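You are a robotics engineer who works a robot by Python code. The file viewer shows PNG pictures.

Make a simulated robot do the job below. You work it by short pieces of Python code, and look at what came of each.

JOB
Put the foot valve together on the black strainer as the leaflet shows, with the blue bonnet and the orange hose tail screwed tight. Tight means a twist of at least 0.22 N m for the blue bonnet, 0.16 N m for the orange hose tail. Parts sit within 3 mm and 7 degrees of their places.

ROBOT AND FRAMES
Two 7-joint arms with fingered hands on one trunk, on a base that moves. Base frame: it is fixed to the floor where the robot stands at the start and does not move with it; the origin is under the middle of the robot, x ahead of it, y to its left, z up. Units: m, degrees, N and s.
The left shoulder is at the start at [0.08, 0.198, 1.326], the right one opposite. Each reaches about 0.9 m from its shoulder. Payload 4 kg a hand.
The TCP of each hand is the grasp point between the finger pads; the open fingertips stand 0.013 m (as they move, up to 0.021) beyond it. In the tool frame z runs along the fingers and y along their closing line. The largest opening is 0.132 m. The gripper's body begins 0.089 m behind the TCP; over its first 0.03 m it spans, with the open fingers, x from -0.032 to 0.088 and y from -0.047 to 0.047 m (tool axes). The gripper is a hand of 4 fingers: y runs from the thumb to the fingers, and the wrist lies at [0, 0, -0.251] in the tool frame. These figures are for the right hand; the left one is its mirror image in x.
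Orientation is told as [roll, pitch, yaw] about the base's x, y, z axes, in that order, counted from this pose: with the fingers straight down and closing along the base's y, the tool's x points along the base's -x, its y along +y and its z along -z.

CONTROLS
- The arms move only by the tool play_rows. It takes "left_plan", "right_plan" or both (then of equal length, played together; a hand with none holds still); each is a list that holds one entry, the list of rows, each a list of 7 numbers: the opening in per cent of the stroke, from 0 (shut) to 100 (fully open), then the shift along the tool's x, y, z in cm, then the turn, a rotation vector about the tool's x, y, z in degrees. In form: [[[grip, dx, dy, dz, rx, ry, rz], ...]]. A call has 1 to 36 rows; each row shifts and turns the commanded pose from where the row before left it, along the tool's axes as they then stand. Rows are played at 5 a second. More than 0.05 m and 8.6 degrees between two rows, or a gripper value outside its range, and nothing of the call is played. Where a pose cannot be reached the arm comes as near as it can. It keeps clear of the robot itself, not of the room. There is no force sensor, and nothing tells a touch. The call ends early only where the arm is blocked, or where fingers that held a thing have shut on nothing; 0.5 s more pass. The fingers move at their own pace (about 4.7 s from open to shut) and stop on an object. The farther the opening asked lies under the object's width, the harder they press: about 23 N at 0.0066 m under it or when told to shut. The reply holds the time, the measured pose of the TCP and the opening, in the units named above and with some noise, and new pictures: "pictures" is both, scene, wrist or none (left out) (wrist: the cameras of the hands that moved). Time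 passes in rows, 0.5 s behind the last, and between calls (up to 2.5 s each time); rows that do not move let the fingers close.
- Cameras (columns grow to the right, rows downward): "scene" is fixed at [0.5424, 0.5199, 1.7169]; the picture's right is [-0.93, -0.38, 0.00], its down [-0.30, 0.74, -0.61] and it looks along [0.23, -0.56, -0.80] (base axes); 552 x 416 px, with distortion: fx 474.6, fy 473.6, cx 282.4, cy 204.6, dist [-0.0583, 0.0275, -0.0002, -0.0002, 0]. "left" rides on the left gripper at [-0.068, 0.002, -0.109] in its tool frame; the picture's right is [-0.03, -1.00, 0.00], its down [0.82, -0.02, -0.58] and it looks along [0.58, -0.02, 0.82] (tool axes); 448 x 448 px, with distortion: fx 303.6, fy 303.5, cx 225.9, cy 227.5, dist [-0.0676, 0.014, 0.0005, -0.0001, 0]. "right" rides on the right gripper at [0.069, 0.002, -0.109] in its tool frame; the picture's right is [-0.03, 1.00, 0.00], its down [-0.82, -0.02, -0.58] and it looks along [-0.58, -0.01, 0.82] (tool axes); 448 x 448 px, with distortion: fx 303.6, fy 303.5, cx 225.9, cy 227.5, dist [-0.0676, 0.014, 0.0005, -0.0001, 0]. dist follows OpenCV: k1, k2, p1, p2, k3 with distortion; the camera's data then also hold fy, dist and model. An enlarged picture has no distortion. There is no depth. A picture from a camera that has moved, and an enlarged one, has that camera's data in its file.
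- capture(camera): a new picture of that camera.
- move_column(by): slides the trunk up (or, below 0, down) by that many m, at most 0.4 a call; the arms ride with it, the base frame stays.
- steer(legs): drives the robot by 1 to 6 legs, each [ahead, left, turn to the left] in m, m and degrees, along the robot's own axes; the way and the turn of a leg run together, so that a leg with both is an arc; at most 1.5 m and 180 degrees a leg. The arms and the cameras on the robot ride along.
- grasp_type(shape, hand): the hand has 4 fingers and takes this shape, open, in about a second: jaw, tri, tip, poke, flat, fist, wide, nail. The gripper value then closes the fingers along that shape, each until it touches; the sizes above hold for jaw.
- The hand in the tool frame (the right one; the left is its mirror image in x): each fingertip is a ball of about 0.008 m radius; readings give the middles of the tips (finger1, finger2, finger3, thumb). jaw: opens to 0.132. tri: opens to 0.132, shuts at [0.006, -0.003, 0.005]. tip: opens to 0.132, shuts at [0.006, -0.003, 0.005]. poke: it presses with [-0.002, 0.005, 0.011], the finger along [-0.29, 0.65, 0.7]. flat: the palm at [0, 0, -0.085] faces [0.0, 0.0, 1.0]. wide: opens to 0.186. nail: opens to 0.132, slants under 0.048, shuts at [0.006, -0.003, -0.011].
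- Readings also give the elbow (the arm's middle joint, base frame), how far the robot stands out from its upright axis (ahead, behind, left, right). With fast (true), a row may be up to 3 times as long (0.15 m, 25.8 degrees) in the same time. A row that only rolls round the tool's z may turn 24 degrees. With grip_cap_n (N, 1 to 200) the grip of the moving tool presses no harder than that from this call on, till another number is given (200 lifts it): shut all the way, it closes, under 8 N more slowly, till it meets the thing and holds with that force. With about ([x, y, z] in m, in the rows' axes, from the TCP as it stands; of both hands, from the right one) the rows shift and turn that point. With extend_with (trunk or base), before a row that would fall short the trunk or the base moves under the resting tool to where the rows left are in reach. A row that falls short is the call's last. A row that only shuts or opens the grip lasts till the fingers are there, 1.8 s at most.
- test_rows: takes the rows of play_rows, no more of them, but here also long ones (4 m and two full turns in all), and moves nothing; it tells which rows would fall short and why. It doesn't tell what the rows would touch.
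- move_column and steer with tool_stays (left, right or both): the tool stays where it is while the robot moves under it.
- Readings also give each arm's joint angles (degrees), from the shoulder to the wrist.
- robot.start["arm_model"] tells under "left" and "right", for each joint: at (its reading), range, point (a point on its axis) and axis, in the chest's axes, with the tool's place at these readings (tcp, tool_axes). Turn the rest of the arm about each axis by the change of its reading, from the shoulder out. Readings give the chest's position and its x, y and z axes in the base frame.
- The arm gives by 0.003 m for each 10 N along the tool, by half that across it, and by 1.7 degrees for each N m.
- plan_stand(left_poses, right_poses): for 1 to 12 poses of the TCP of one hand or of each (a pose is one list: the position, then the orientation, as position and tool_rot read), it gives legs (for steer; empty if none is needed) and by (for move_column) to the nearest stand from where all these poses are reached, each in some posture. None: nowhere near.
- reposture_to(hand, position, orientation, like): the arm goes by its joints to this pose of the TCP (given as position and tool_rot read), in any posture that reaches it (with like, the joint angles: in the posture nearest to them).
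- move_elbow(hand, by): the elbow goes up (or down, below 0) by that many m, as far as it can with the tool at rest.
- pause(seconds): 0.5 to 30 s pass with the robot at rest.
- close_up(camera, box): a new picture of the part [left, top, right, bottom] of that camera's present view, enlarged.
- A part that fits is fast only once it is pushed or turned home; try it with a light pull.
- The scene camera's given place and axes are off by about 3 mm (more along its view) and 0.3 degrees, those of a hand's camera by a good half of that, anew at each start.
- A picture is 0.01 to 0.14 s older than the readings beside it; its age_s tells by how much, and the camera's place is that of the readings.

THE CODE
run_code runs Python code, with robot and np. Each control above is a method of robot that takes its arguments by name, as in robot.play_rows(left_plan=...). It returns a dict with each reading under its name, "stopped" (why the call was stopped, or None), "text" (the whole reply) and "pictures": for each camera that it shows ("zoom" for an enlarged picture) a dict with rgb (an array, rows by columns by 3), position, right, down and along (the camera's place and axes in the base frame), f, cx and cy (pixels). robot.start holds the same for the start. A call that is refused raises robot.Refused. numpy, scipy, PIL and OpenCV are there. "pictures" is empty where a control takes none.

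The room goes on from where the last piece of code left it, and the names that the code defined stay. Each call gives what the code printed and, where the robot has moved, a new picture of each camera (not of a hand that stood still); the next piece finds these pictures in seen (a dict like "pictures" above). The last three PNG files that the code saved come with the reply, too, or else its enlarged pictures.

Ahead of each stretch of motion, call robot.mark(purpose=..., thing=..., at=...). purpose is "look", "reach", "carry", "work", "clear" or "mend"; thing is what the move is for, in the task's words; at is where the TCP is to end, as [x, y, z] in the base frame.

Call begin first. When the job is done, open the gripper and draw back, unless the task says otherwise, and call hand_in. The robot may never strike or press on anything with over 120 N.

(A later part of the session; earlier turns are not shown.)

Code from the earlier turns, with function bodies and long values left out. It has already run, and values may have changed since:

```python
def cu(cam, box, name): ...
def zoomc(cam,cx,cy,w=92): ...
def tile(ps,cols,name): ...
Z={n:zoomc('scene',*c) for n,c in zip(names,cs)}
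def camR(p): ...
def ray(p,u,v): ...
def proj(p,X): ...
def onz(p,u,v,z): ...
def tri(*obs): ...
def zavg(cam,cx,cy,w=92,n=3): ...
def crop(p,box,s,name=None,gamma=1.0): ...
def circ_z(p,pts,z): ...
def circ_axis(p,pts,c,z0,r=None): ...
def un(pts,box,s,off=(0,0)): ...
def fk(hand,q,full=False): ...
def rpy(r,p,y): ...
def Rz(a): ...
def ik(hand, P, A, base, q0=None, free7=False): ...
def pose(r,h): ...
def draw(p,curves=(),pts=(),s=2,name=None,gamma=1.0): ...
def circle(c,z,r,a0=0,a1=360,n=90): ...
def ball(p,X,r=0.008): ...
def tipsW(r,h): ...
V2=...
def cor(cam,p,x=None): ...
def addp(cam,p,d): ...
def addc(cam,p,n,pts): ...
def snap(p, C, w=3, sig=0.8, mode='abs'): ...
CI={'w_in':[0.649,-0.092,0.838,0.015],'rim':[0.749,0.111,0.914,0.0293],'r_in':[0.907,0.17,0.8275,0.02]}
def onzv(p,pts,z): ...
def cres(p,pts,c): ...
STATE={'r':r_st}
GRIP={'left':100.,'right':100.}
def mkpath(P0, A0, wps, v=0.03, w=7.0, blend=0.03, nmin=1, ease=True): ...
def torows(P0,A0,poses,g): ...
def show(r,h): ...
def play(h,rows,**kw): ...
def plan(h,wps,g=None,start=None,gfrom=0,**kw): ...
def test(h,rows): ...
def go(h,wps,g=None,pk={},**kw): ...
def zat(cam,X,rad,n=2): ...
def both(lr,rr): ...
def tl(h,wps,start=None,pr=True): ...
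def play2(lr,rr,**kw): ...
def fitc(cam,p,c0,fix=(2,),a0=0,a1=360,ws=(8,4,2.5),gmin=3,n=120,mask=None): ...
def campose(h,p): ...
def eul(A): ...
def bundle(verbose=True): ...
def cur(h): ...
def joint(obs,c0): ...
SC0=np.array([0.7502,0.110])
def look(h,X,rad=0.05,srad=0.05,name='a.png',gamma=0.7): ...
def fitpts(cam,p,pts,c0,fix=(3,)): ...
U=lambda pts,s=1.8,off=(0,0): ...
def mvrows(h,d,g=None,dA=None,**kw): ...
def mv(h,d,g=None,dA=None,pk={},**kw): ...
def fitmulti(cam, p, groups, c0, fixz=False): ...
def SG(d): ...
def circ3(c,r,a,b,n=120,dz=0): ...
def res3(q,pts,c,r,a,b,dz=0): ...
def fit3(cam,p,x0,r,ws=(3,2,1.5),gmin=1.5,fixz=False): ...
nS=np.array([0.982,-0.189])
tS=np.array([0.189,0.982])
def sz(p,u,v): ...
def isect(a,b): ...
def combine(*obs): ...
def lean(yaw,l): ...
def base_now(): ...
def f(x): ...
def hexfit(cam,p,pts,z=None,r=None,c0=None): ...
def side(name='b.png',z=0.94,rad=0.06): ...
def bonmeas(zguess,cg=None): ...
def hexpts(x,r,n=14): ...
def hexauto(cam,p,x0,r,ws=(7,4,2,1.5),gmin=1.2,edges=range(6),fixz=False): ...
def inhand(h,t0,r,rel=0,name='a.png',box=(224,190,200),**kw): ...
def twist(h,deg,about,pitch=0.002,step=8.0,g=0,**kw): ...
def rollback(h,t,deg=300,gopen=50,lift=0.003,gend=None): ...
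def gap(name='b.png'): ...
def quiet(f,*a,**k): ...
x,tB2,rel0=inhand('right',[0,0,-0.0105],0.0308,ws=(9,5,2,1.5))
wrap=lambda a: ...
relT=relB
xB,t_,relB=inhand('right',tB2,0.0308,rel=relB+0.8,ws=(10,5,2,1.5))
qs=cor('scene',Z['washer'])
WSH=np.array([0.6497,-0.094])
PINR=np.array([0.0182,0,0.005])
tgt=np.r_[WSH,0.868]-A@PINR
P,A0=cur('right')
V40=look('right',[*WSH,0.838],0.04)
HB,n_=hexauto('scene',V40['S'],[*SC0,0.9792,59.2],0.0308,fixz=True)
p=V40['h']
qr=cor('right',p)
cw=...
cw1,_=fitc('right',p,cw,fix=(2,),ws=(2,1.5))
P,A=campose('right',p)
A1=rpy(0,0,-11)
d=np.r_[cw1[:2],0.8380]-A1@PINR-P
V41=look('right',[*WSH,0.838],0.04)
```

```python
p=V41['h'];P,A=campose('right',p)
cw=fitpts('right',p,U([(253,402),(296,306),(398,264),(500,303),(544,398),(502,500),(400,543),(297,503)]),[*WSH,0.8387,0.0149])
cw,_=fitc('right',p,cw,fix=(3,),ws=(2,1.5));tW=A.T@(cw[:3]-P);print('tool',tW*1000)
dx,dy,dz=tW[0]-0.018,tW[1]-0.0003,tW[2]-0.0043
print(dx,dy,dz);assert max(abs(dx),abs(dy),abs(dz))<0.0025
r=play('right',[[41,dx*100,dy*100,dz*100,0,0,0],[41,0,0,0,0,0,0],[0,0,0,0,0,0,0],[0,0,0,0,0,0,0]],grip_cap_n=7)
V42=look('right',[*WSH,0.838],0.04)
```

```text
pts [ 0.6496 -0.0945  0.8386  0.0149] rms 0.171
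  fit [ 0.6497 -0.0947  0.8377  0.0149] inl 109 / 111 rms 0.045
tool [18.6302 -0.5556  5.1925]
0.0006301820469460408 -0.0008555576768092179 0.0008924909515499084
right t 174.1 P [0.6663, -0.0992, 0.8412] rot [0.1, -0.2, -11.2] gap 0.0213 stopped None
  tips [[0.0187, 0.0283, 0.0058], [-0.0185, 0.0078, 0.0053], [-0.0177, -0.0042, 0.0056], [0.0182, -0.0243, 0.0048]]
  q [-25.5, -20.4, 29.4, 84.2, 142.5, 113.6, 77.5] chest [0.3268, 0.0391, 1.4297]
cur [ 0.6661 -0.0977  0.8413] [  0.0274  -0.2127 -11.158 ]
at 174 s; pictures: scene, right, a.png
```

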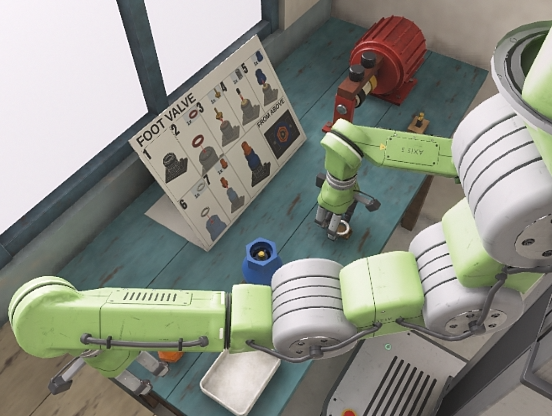

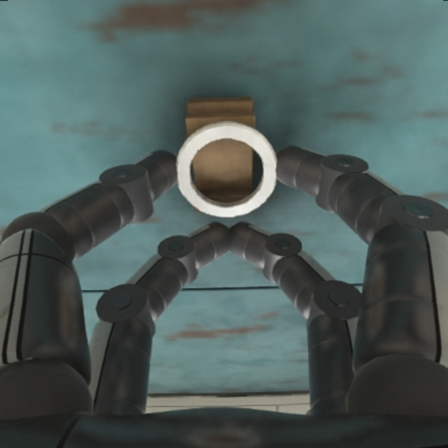

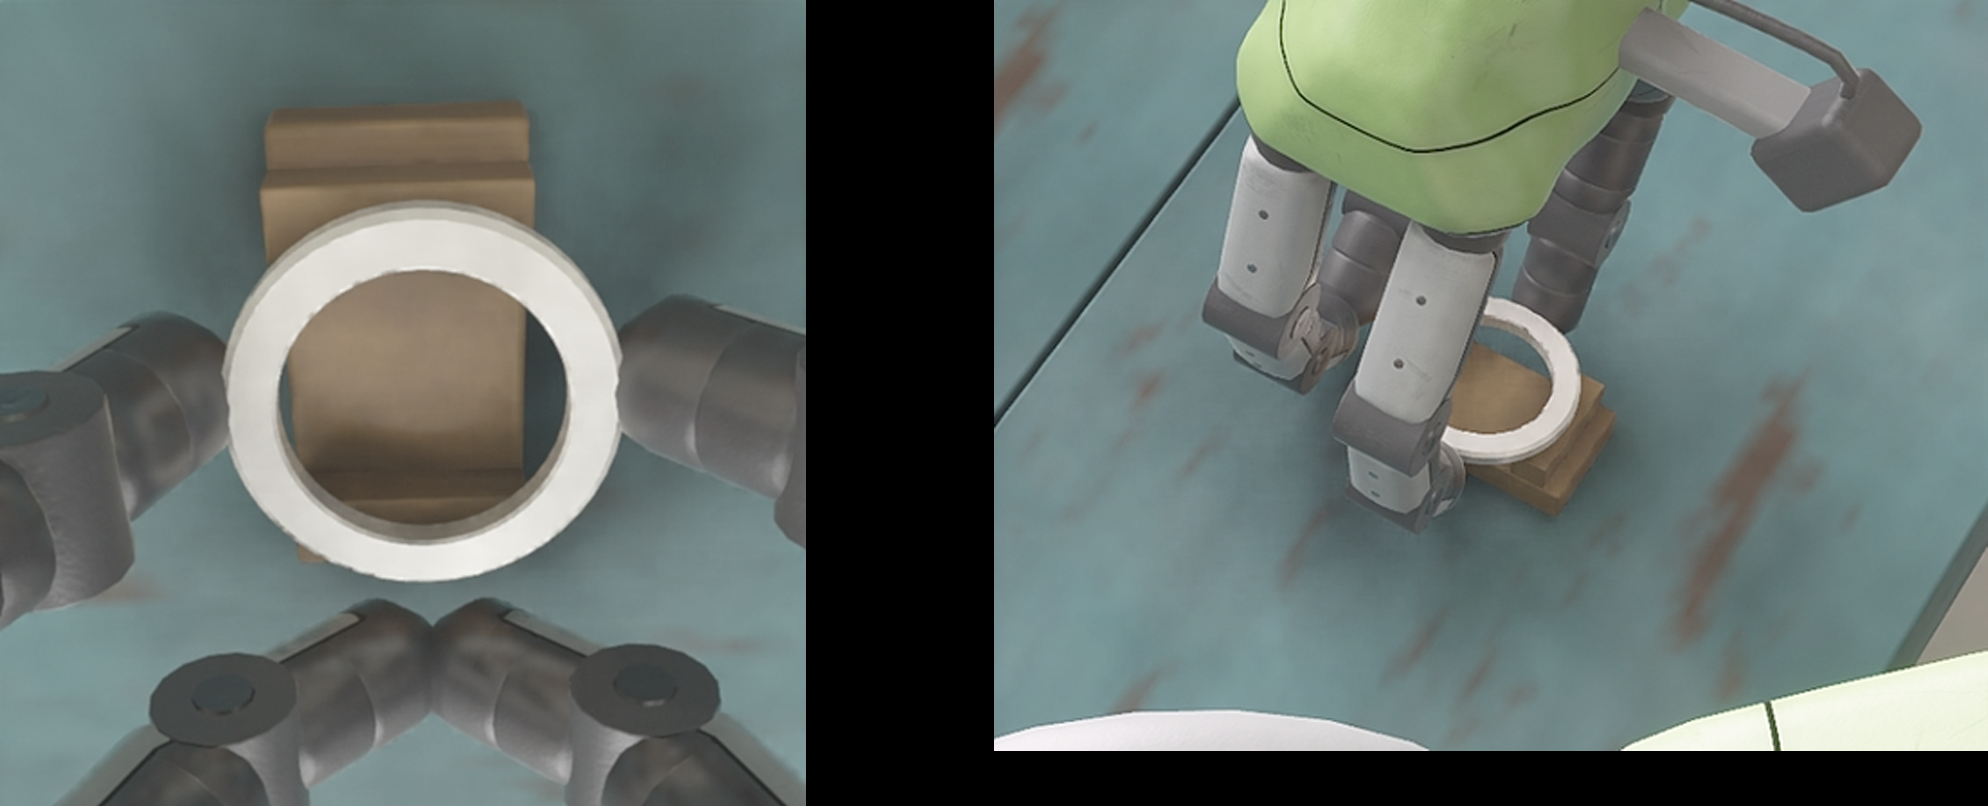

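```python
def washer_in_hand(t0,name='a.png'):
    p=zavg('right',226,170,170,3);P,A=campose('right',p)
    c,pts=quiet(fitc,'right',p,[*(P+A@np.array(t0)),0.0149],fix=(3,),ws=(6,3,2))
    x=quiet(fit3,'right',p,[*c[:3],0,0],0.0149,ws=(2,1.5),gmin=4)
    t=A.T@(x[:3]-P);print('washer tool',(t*1000).round(2),'flat-fit',(A.T@(c[:3]-P)*1000).round(2),'tilt',x[3:].round(1),'world',x[:3],len(pts))
    draw(cor('right',p),[circ3(x[:3],0.0149,*x[3:])],s=1.8,name=name);return p,x,t,c
robot.mark(purpose='carry',thing='white washer',at=[0.768,0.108,0.992])
r=mv('right',[0,0,0.025],v=0.007)
p,xw,tW,c=washer_in_hand([0.0175,0.002,0.0035],'b.png')
assert np.linalg.norm(tW-[0.0175,0.002,0.0035])<0.004 and np.abs(xw[3:]).max()<8
A=rpy(0,0,-0.6);tgt=np.r_[HB[:2],1.002]-A@tW
r=go('right',[([0.70,-0.02,1.005],rpy(0,0,-6)),(tgt+[0,-0.02,0.008],A),(tgt,A)],v=0.015)
p,xw,tW,c=washer_in_hand(tW,'b.png')
V43=look('right',[*SC0,0.99],0.045)
```

```text
right t 176.1 P [0.6664, -0.0986, 0.8674] rot [0.1, -0.2, -11.2] gap 0.0131 stopped stopped in row 6 (right hand): the held thing left the tool; the commanded pose is now the measured one
  tips [[0.0175, 0.0156, 0.0031], [-0.0181, 0.0068, 0.0061], [-0.0177, -0.0042, 0.0056], [0.0174, -0.0143, 0.0046]]
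  q [-25.4, -22.2, 32.9, 86.5, 139.2, 119.7, 74.1] chest [0.3268, 0.0391, 1.4297]
clock: 176.1
left_position: [0.8605, 0.3616, 0.9585]
left_tool_rot: [0.0, 12.2, 67.9]
left_finger_gap: 0.0624
left_shape: tri
left_fingertips: [[-0.0181, 0.0405, 0.0047], [0.0178, 0.0395, 0.0052], [0.0174, -0.0387, 0.0051], [-0.0203, -0.0392, 0.0045]]
left_joint angles: [35.8, 3.3, 53.2, 41.2, 138.3, 135.2, -94.9]
left_elbow: [0.599, 0.2848, 1.1999]
right_position: [0.6664, -0.0986, 0.8674]
right_tool_rot: [0.1, -0.2, -11.2]
right_finger_gap: 0.0131
right_shape: jaw
right_fingertips: [[0.0175, 0.0156, 0.0031], [-0.0181, 0.0068, 0.0061], [-0.0177, -0.0042, 0.0056], [0.0174, -0.0143, 0.0046]]
right_joint angles: [-25.4, -22.2, 32.9, 86.5, 139.2, 119.7, 74.1]
right_elbow: [0.3665, -0.1734, 1.1138]
right joints allow a turn about the tool's z of: [100.0, -250.0]
trunk travel left (down, up): [-0.837, 0.003]
robot x, y, heading: [0.3244, 0.0367, -11.8]
stands out: [0.535, 0.275, 0.545, 0.297]
chest position: [0.3268, 0.0391, 1.4297]
chest axes: [[0.9792, -0.2029, -0.0017], [0.2029, 0.9792, -0.001], [0.0018, 0.0006, 1.0]]
stopped in row 6 (right hand): the held thing left the tool; the commanded pose is now the measured one
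washer tool [ 3.92  0.18 61.56] flat-fit [ 4.47  0.17 61.66] tilt [-1.7  5.5] world [ 0.6634 -0.0974  0.8059] 22
Traceback (most recent call last):
  File "code88", line 11, in <module>
    assert np.linalg.norm(tW-[0.0175,0.002,0.0035])<0.004 and np.abs(xw[3:]).max()<8
           ^^^^^^^^^^^^^^^^^^^^^^^^^^^^^^^^^^^^^^^^^^^^^^^^^^^^^^^^^^^^^^^^^^^^^^^^^
AssertionError
at 176 s; pictures: scene, right, b.png
```

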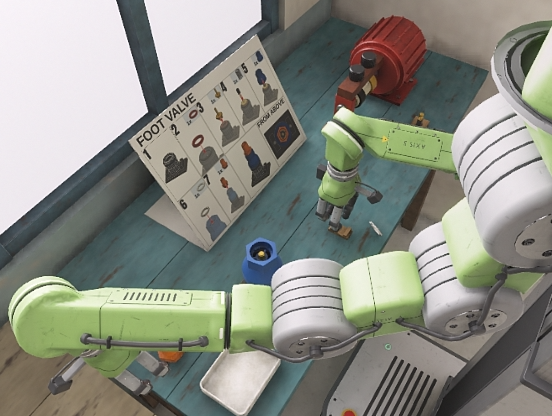

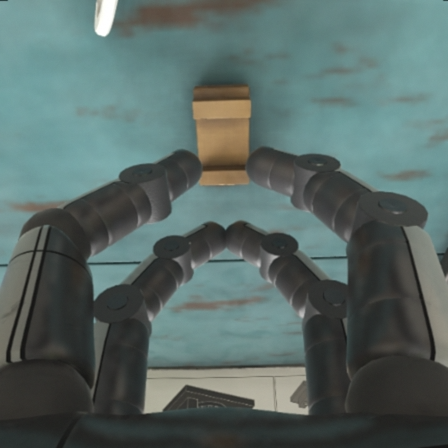

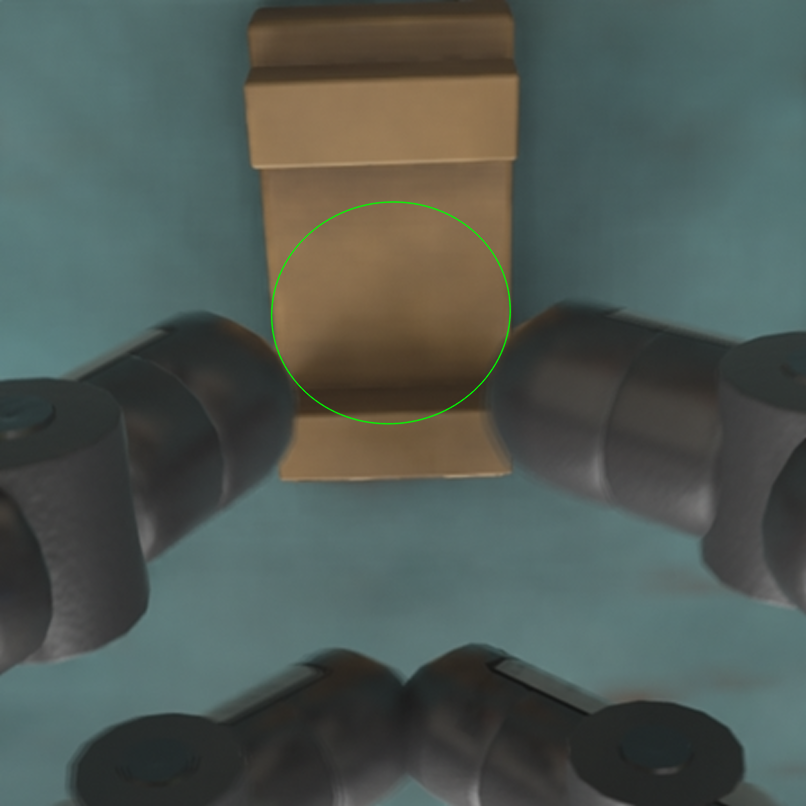

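```python
W0=dict(seen)
a=robot.capture(camera='scene');b_=robot.capture(camera='right');print(a['text'],a.get('taken'))
z=zoomc('scene',376,228,110)
tile([a['pictures']['scene'],b_['pictures']['right'],z],3,'a.png')
print(tri((cor('scene',W0['scene']),376,228),(cor('right',W0['right']),107,5)))
```

```text
taken 
(array([ 0.58  , -0.1301,  0.8234]), [np.float64(0.003711249204032134), np.float64(0.0037112492040322436)])
at 177 s; pictures: a.png
```

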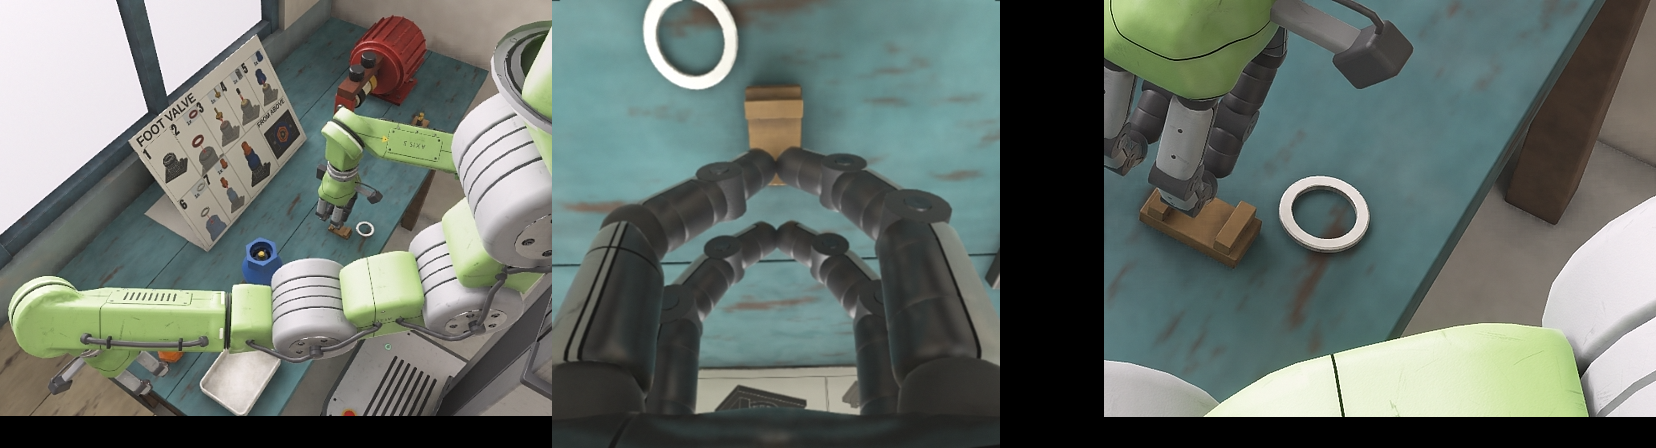

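```python
Sw=zat('scene',[0.6,-0.118,0.824],0.04,3)
g=onz(cor('scene',z),1324-1104,212,0.8243);print(g)
cws,_=fitc('scene',Sw,[*g,0.0149],fix=(2,),ws=(4,3,2))
p=zavg('right',139,60,118,2);cwr,_=fitc('right',p,cws,fix=(2,),ws=(10,4,2))
rel=cws[:2]-WSH;print(rel@nS,rel@tS)
W2=(cws[:2]+cwr[:2])/2
robot.mark(purpose='mend',thing='white washer',at=[float(W2[0]),float(W2[1]),0.83])
r=robot.grasp_type(shape='nail',hand='right');STATE['r']=r;GRIP['right']=100;show(r,'right')
r=go('right',[([*W2,0.866],rpy(0,0,27))],g=28,v=0.008,w=4,nmin=16)
V44=look('right',[*W2,0.835],0.05)
```

```text
[ 0.599  -0.1196  0.8243]
  fit [ 0.5991 -0.1198  0.8243  0.0149] inl 117 / 120 rms 0.082
  fit [ 0.5988 -0.1204  0.8243  0.0148] inl 111 / 111 rms 0.026
-0.04483115338909557 -0.034910698849557074
right t 177.8 P [0.6664, -0.0986, 0.8674] rot [0.1, -0.2, -11.2] gap 0.123 stopped None
  tips [[0.0184, 0.0709, 0.0051], [-0.0184, 0.0697, 0.0065], [-0.0188, -0.0707, 0.0073], [0.0181, -0.0707, 0.0059]]
  q [-25.4, -22.2, 32.9, 86.5, 139.2, 119.6, 74.1] chest [0.3267, 0.0391, 1.4297]
right t 181.5 P [0.5973, -0.1191, 0.8653] rot [-0.1, 0.2, 27.2] gap 0.0371 stopped None
  tips [[0.0181, 0.0252, -0.0108], [-0.0174, 0.0265, -0.0111], [-0.0175, -0.0253, -0.0106], [0.0175, -0.0263, -0.0108]]
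  q [-24.3, -37.0, 36.3, 95.4, 141.0, 116.4, 36.5] chest [0.3263, 0.039, 1.4297]
cur [ 0.5983 -0.1193  0.8656] [-0.1431  0.0923 27.1188]
at 182 s; pictures: scene, right, a.png
```

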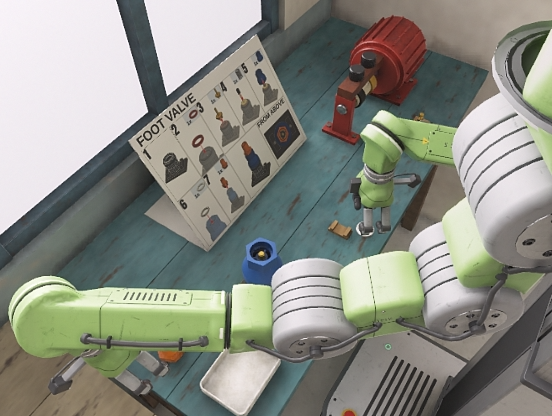

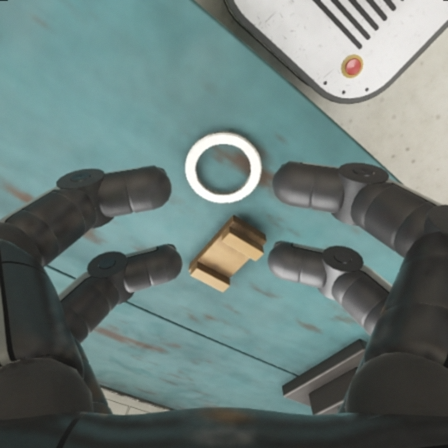

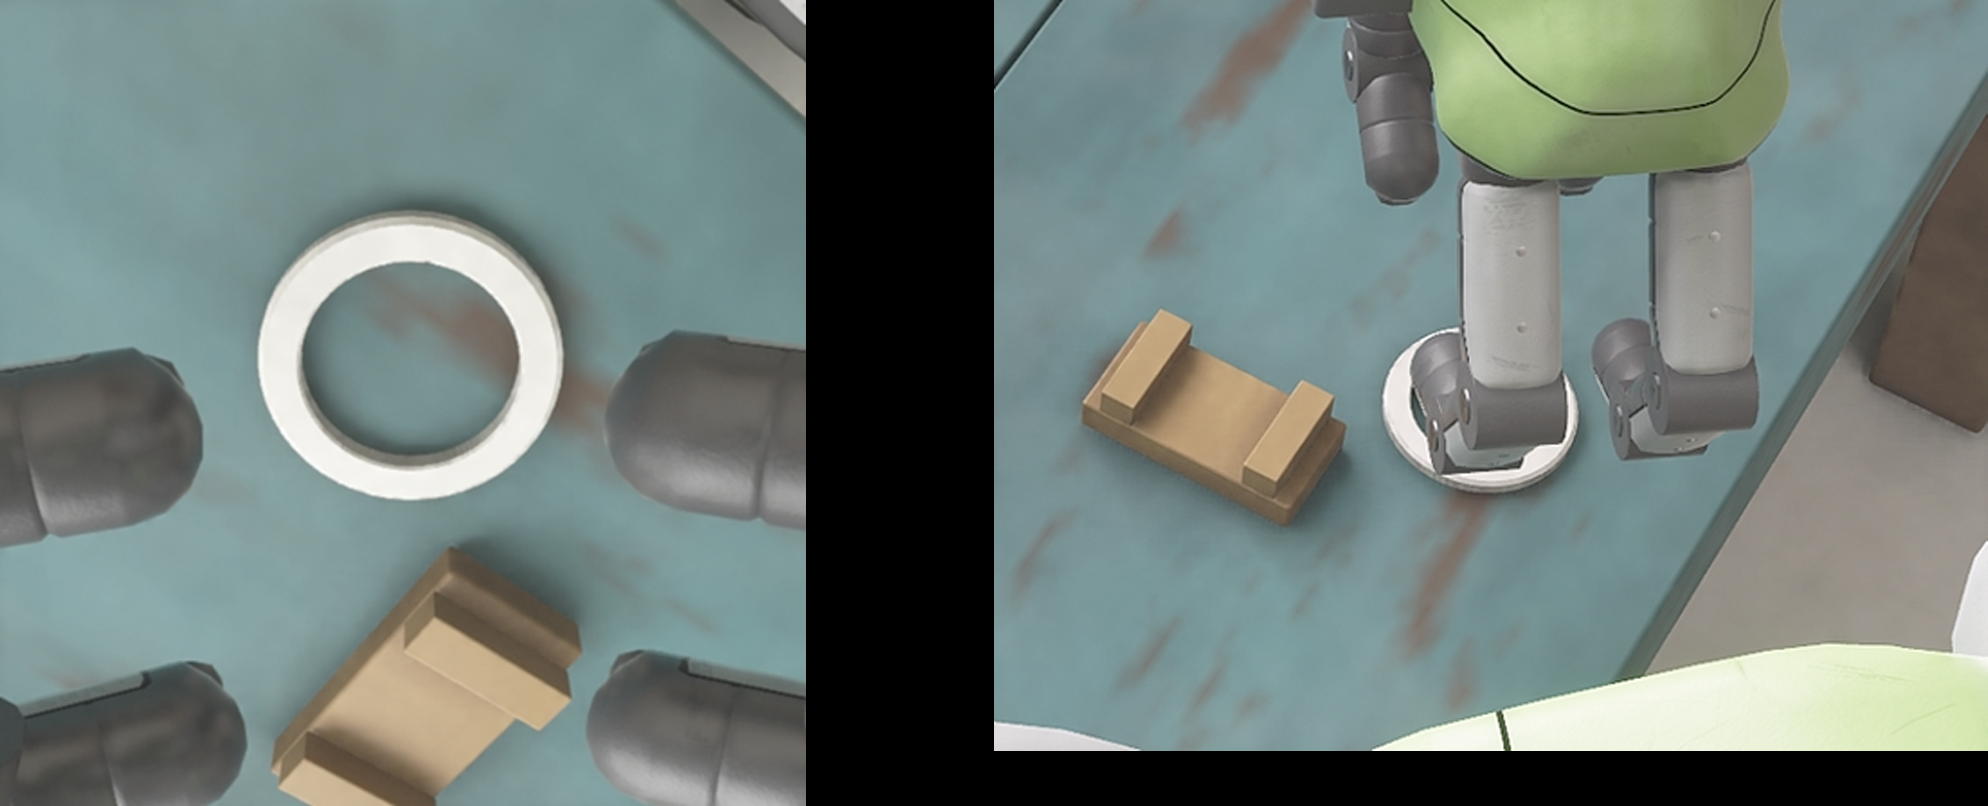

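```python
P,A=campose('right',V44['h']);WR=P+np.array(r['right_fingertips'])@A.T
NZ=[zat('right',X,0.014,3) for X in WR]
tile([draw(p,s=1.2,gamma=0.6) for p in NZ],2,'a.png')
SN=zat('scene',WR[2],0.03,4);qn=cor('scene',SN)
uv=proj(qn,WR[2])[0].astype(int);bx=(uv[0]-70,uv[1]-90,uv[0]+70,uv[1]+60);print(bx)
crop(SN,bx,6,'b.png',0.55);None
```

```text
(np.int64(205), np.int64(118), np.int64(345), np.int64(268))
at 182 s; pictures: a.png, b.png
```

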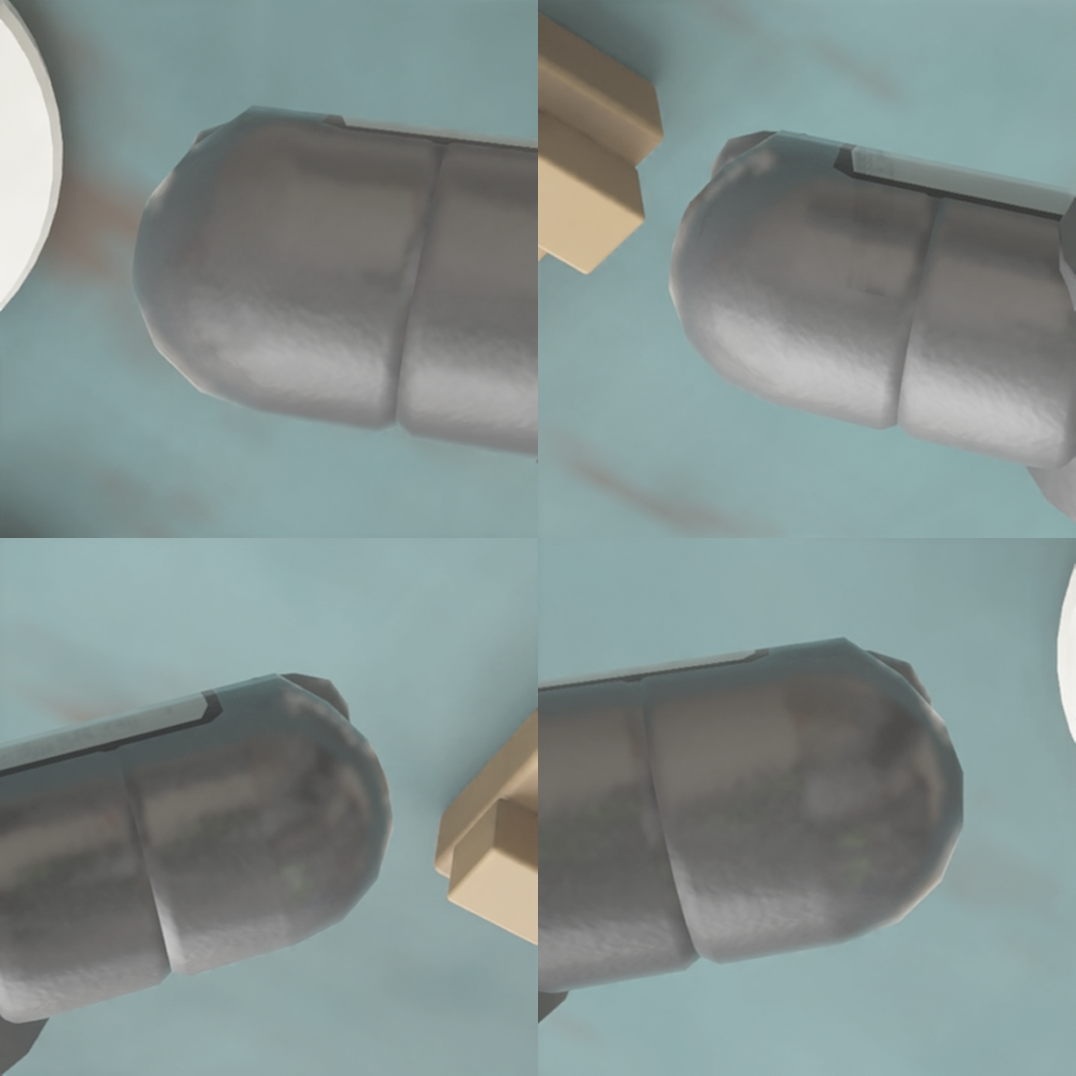

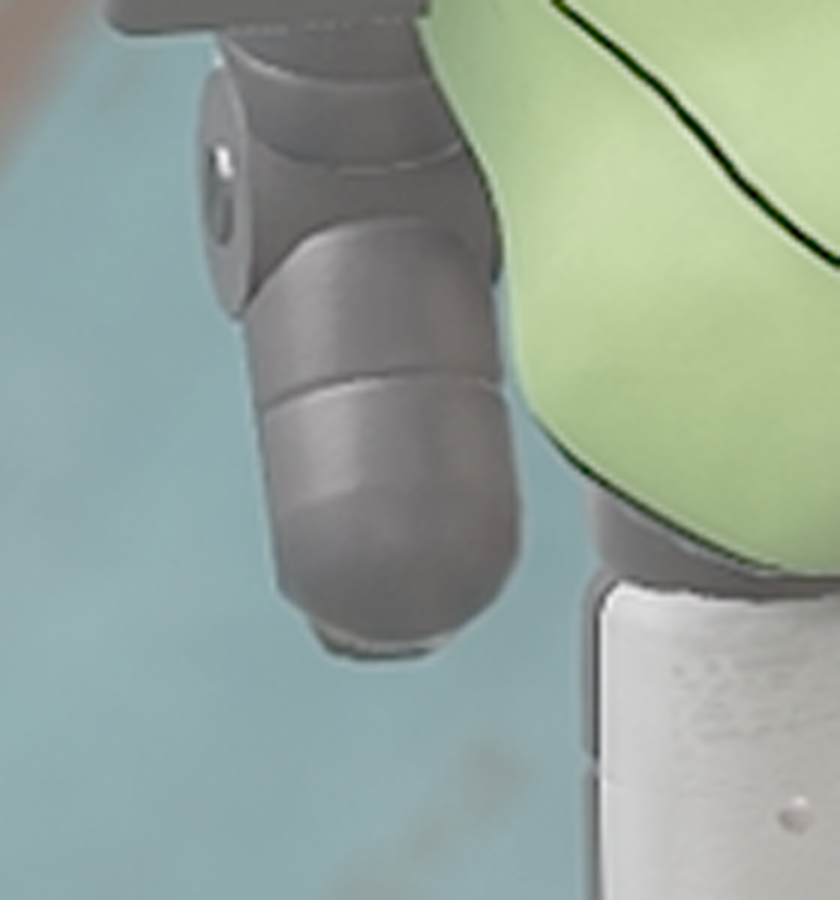

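```python
p=V44['h'];P,A=campose('right',p)
cw,_=fitc('right',p,[*W2,0.8243,0.01485],fix=(3,),ws=(8,3,2));print(A.T@(cw[:3]-P))
r=mv('right',np.r_[cw[:2]-P[:2],cw[2]+0.002-P[2]],v=0.007)
V45=look('right',[*W2,0.826],0.045)
p=V45['h'];P,A=campose('right',p)
cw,_=fitc('right',p,[*W2,0.8243,0.01485],fix=(3,),ws=(8,3,2));tW=A.T@(cw[:3]-P);print(tW)
```

```text
fit [ 0.5981 -0.1199  0.8247  0.0149] inl 89 / 116 rms 0.098
[ 0.0007 -0.0001  0.041 ]
right t 183.4 P [0.5972, -0.1214, 0.8262] rot [-0.1, 0.3, 27.2] gap 0.0371 stopped None
  tips [[0.0181, 0.0252, -0.0108], [-0.0174, 0.0265, -0.0111], [-0.0175, -0.0253, -0.0106], [0.0175, -0.0263, -0.0108]]
  q [-24.2, -33.6, 31.0, 91.4, 145.4, 107.8, 40.9] chest [0.3263, 0.039, 1.4297]
cur [ 0.5977 -0.1208  0.8259] [-0.0843  0.1644 27.0996]
  fit [ 0.5979 -0.1202  0.8226  0.0149] inl 95 / 99 rms 0.060
[-0.0003  0.0003  0.0032]
at 183 s; pictures: scene, right, a.png
```

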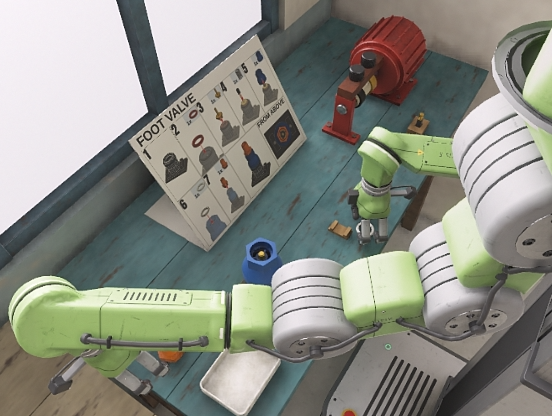

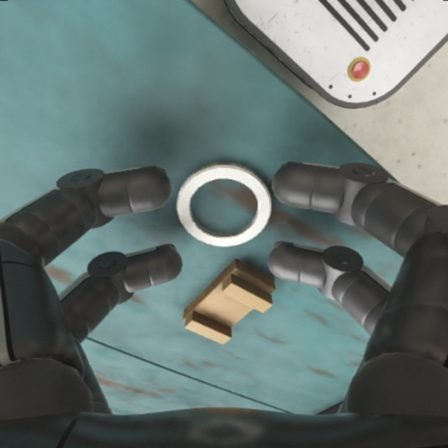

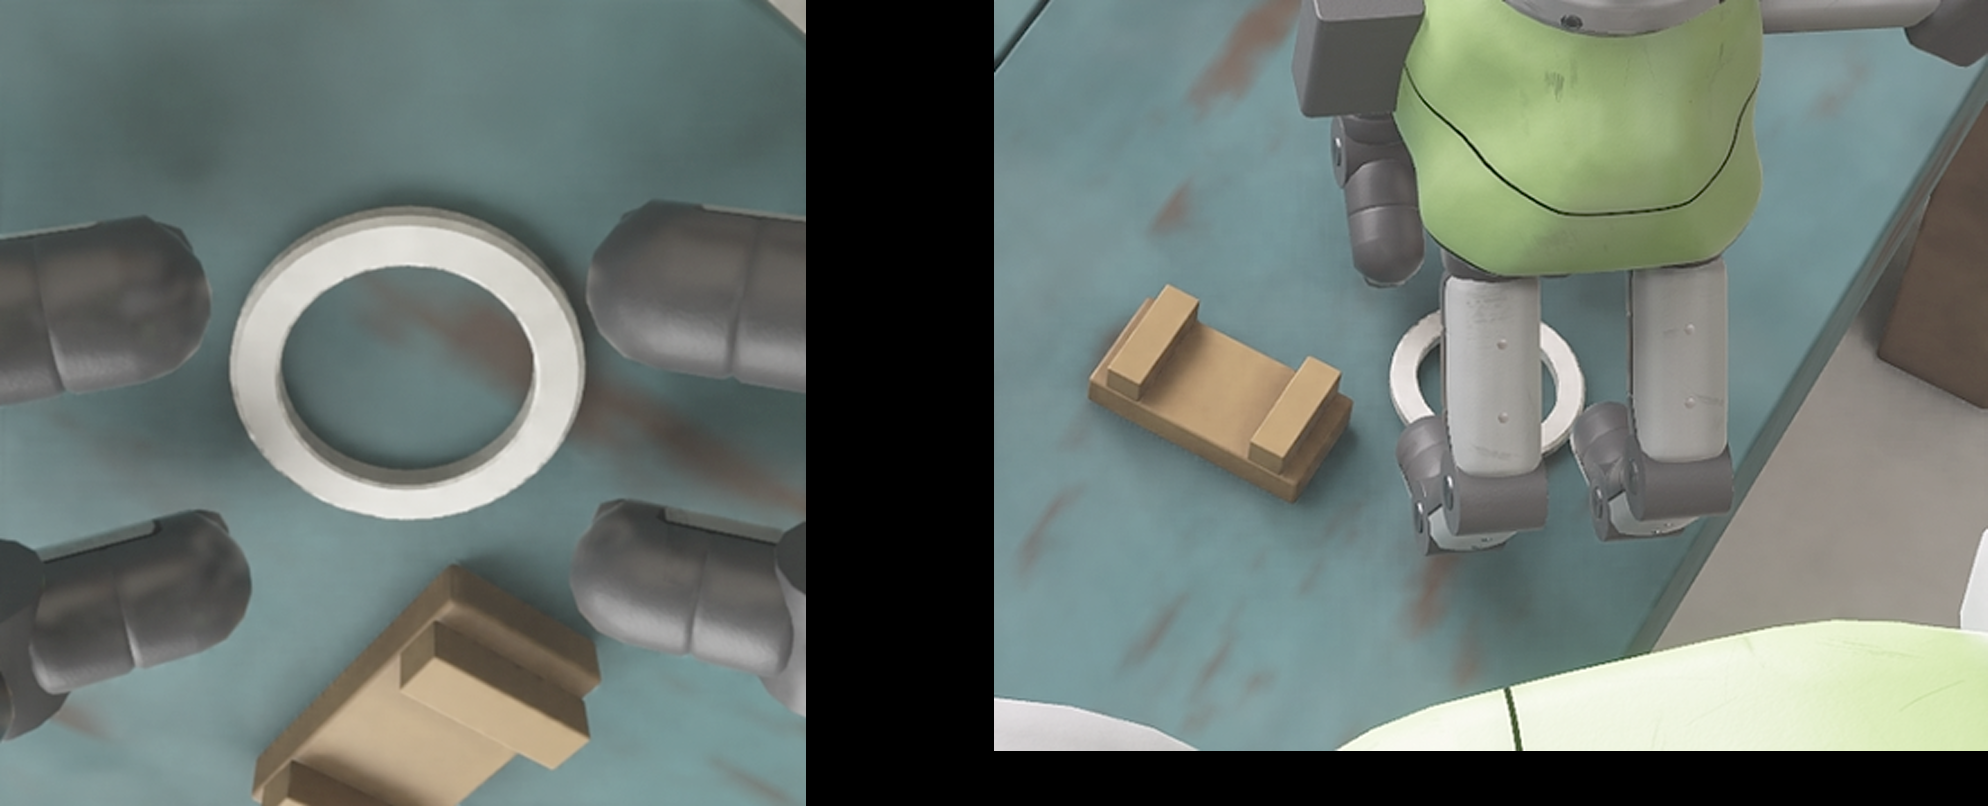

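```python
r=play('right',[[28,0,0,0.3,0,0,0],[28,0,0,0.3,0,0,0],[28,0,0,0.2,0,0,0],[28,0,0,0.2,0,0,0]])
V46=look('right',[*W2,0.826],0.045)
p=V46['h'];P,A=campose('right',p)
cw,_=fitc('right',p,cw,fix=(3,),ws=(8,3,2));tW=A.T@(cw[:3]-P);print(tW)
```

```text
right t 184.4 P [0.598, -0.1191, 0.8171] rot [-0.1, 0.2, 27.1] gap 0.0371 stopped None
  tips [[0.0181, 0.0252, -0.0108], [-0.0174, 0.0265, -0.0111], [-0.0175, -0.0253, -0.0106], [0.0175, -0.0263, -0.0108]]
  q [-24.2, -32.6, 29.7, 90.2, 146.4, 105.7, 42.0] chest [0.3263, 0.039, 1.4297]
cur [ 0.5983 -0.1199  0.8165] [-0.1881  0.1314 26.9991]
  fit [ 0.5981 -0.1202  0.8224  0.0149] inl 103 / 107 rms 0.046
[ 0.0003  0.0001 -0.0061]
at 184 s; pictures: scene, right, a.png
```

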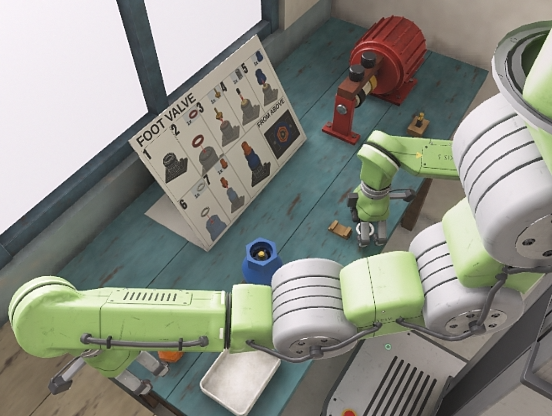

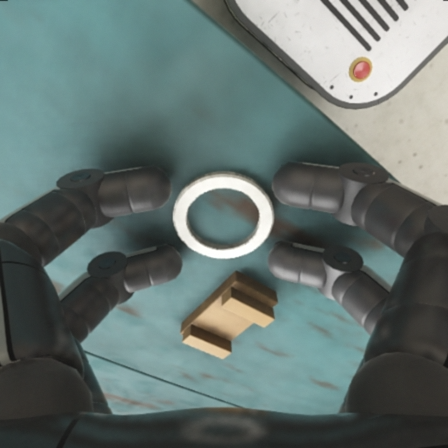

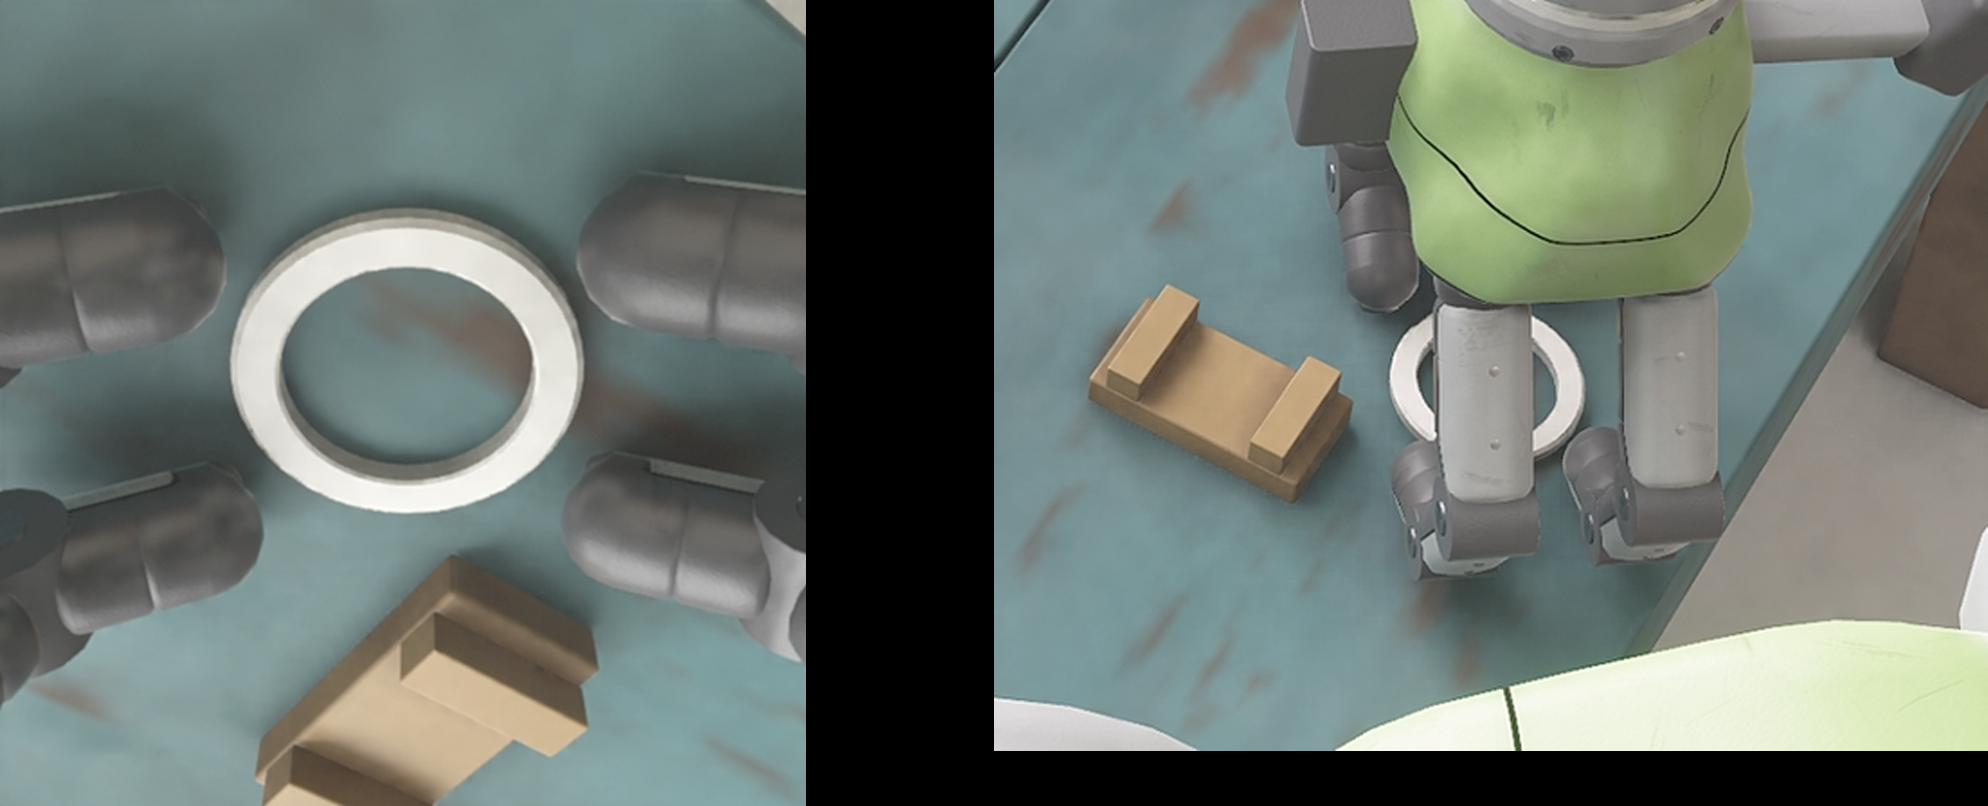

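```python
r=play('right',[[28,0,0,0.07,0,0,0],[0,0,0,0,0,0,0],[0,0,0,0,0,0,0]],grip_cap_n=5)
V47=look('right',[*W2,0.826],0.045)
p=V47['h'];P,A=campose('right',p)
cw,_=fitc('right',p,cw,fix=(3,),ws=(10,5,2));tW=A.T@(cw[:3]-P);print(tW)
```

```text
right t 186.0 P [0.5987, -0.1212, 0.8169] rot [-0.1, 0.2, 27.1] gap 0.0228 stopped None
  tips [[0.0179, 0.0173, -0.0115], [-0.0178, 0.018, -0.0114], [-0.0171, -0.0195, -0.0109], [0.0179, -0.0202, -0.0113]]
  q [-24.3, -32.5, 29.7, 90.1, 146.5, 105.6, 42.1] chest [0.3264, 0.0391, 1.4297]
cur [ 0.5991 -0.1208  0.8163] [-0.0804  0.1344 27.1255]
  fit [ 0.5992 -0.1215  0.8232  0.0149] inl 102 / 110 rms 0.059
[ 0.0004 -0.0006 -0.0071]
at 186 s; pictures: scene, right, a.png
```

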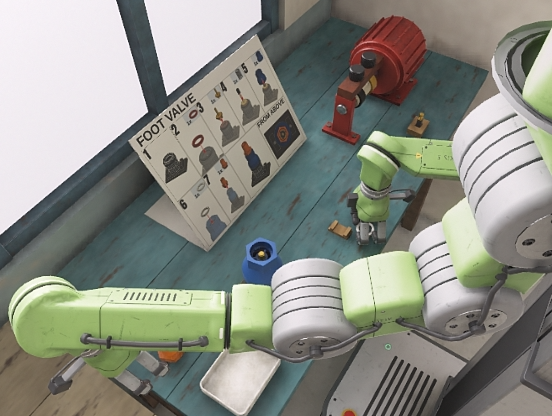

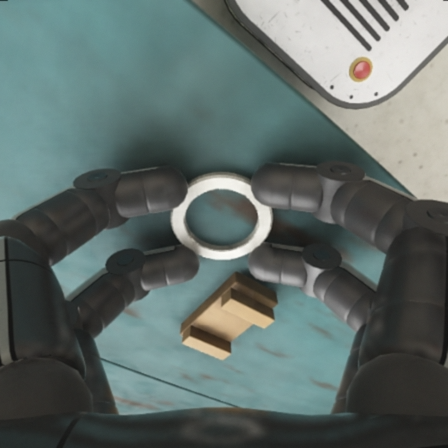

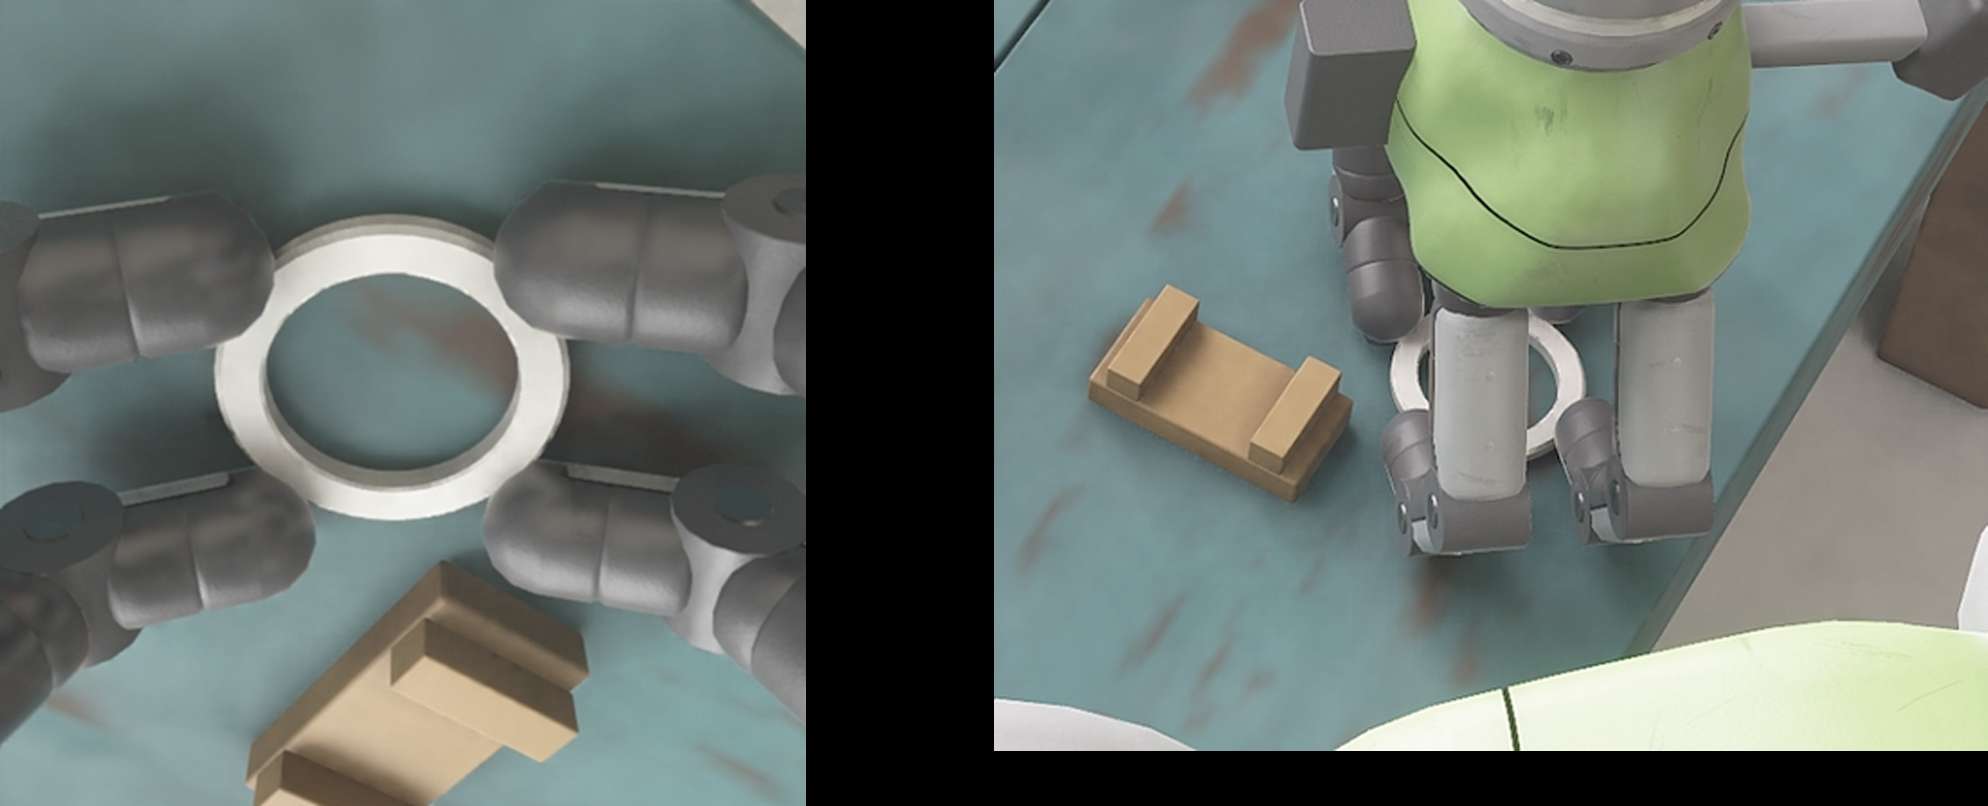

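```python
def washer_in_hand(t0,name='a.png'):
    p=zavg('right',223,217,150,3);P,A=campose('right',p)
    c,pts=quiet(fitc,'right',p,[*(P+A@np.array(t0)),0.01485],fix=(3,),ws=(6,3,2))
    x=quiet(fit3,'right',p,[*c[:3],0,0],0.01485,ws=(2,1.5),gmin=4)
    t=A.T@(c[:3]-P);print('washer tool',(t*1000).round(2),'tilt-fit',(A.T@(x[:3]-P)*1000).round(2),'tilt',x[3:].round(1),'world',c[:3],len(pts))
    draw(cor('right',p),[circ3(x[:3],0.01485,*x[3:])],s=1.8,name=name);return p,x,t,c
p,xw,tW,c=washer_in_hand(tW)
r=play('right',[[0,0,0,-0.3,0,0,0],[0,0,0,-0.4,0,0,0],[0,0,0,-0.4,0,0,0]])
p,xw,tW,c=washer_in_hand(tW)
```

```text
washer tool [ 0.51 -0.62 -7.27] tilt-fit [ 0.58 -0.63 -7.37] tilt [0.2 0.3] world [ 0.5991 -0.1215  0.8233] 120
right t 187.0 P [0.5981, -0.1201, 0.8275] rot [-0.1, 0.2, 27.1] gap 0.0227 stopped None
  tips [[0.0179, 0.0173, -0.0115], [-0.0178, 0.018, -0.0114], [-0.0171, -0.0195, -0.0109], [0.0179, -0.0202, -0.0113]]
  q [-24.3, -33.6, 30.9, 91.5, 145.4, 107.8, 41.0] chest [0.3263, 0.0391, 1.4297]
washer tool [ 0.53 -0.63 -7.28] tilt-fit [ 0.57 -0.63 -7.34] tilt [0.1 0.1] world [ 0.5982 -0.1216  0.8334] 120
at 187 s; pictures: scene, right, a.png
```

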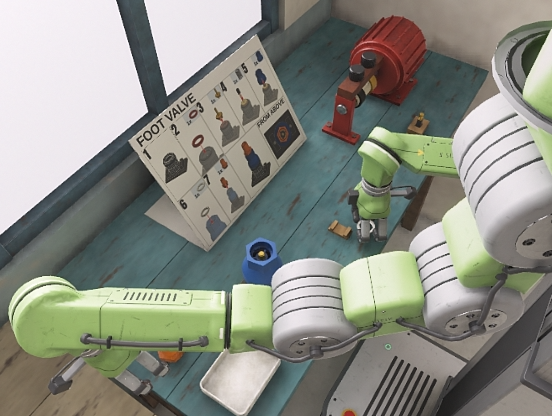

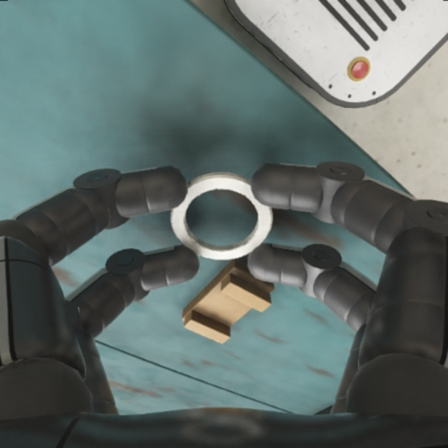

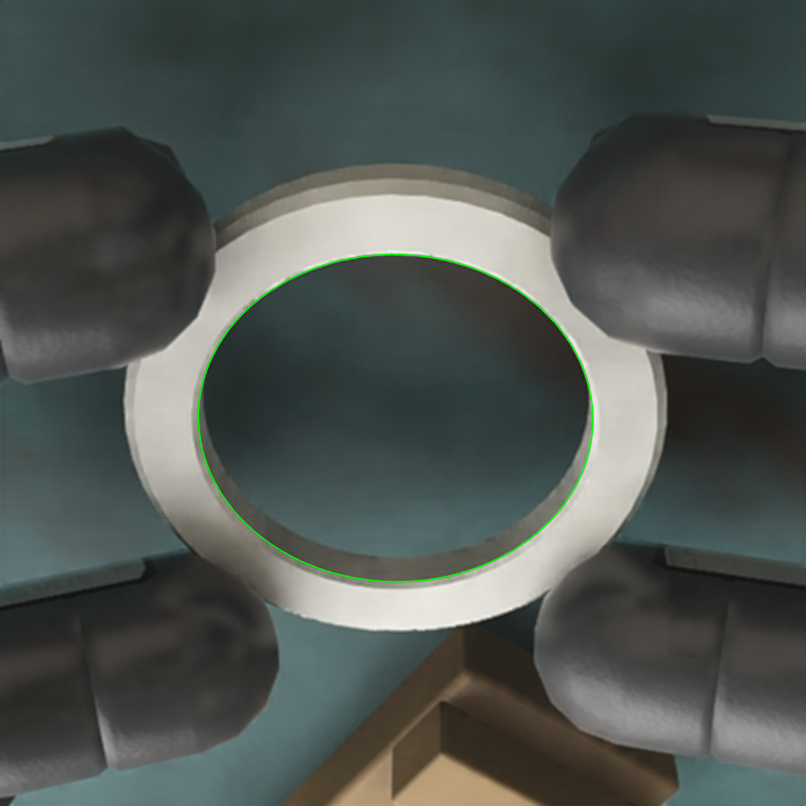

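```python
robot.mark(purpose='carry',thing='white washer',at=[0.7504,0.1098,0.976])
P,A0=cur('right');A=rpy(0,0,29.4);tgt=np.r_[HB[:2],0.984]-A@np.r_[0.001,tW[1],0]
r=go('right',[(P+[0,0,0.03],A0),([0.705,0.01,1.0],A),(tgt+[0,0,0.016],A),(tgt,A)],v=0.014,blend=0.015)
p,xw,tW,c=washer_in_hand(tW,'b.png')
V48=look('right',[*SC0,0.985],0.045)
```

```text
right t 193.1 P [0.7504, 0.1109, 0.9841] rot [0.3, -0.1, 29.6] gap 0.0223 stopped None
  tips [[0.0179, 0.0173, -0.0115], [-0.0178, 0.018, -0.0114], [-0.0171, -0.0195, -0.0109], [0.0179, -0.0202, -0.0113]]
  q [-47.7, 9.6, 37.4, 61.3, 127.6, 138.2, 43.8] chest [0.3266, 0.0381, 1.43]
washer tool [ 0.63 -0.62 -7.43] tilt-fit [ 0.51 -0.66 -7.25] tilt [0.6 0. ] world [0.7512 0.1095 0.9926] 116
cur [0.7512 0.1105 0.9849] [ 0.3057 -0.1484 29.5345]
at 193 s; pictures: scene, right, b.png, a.png
```

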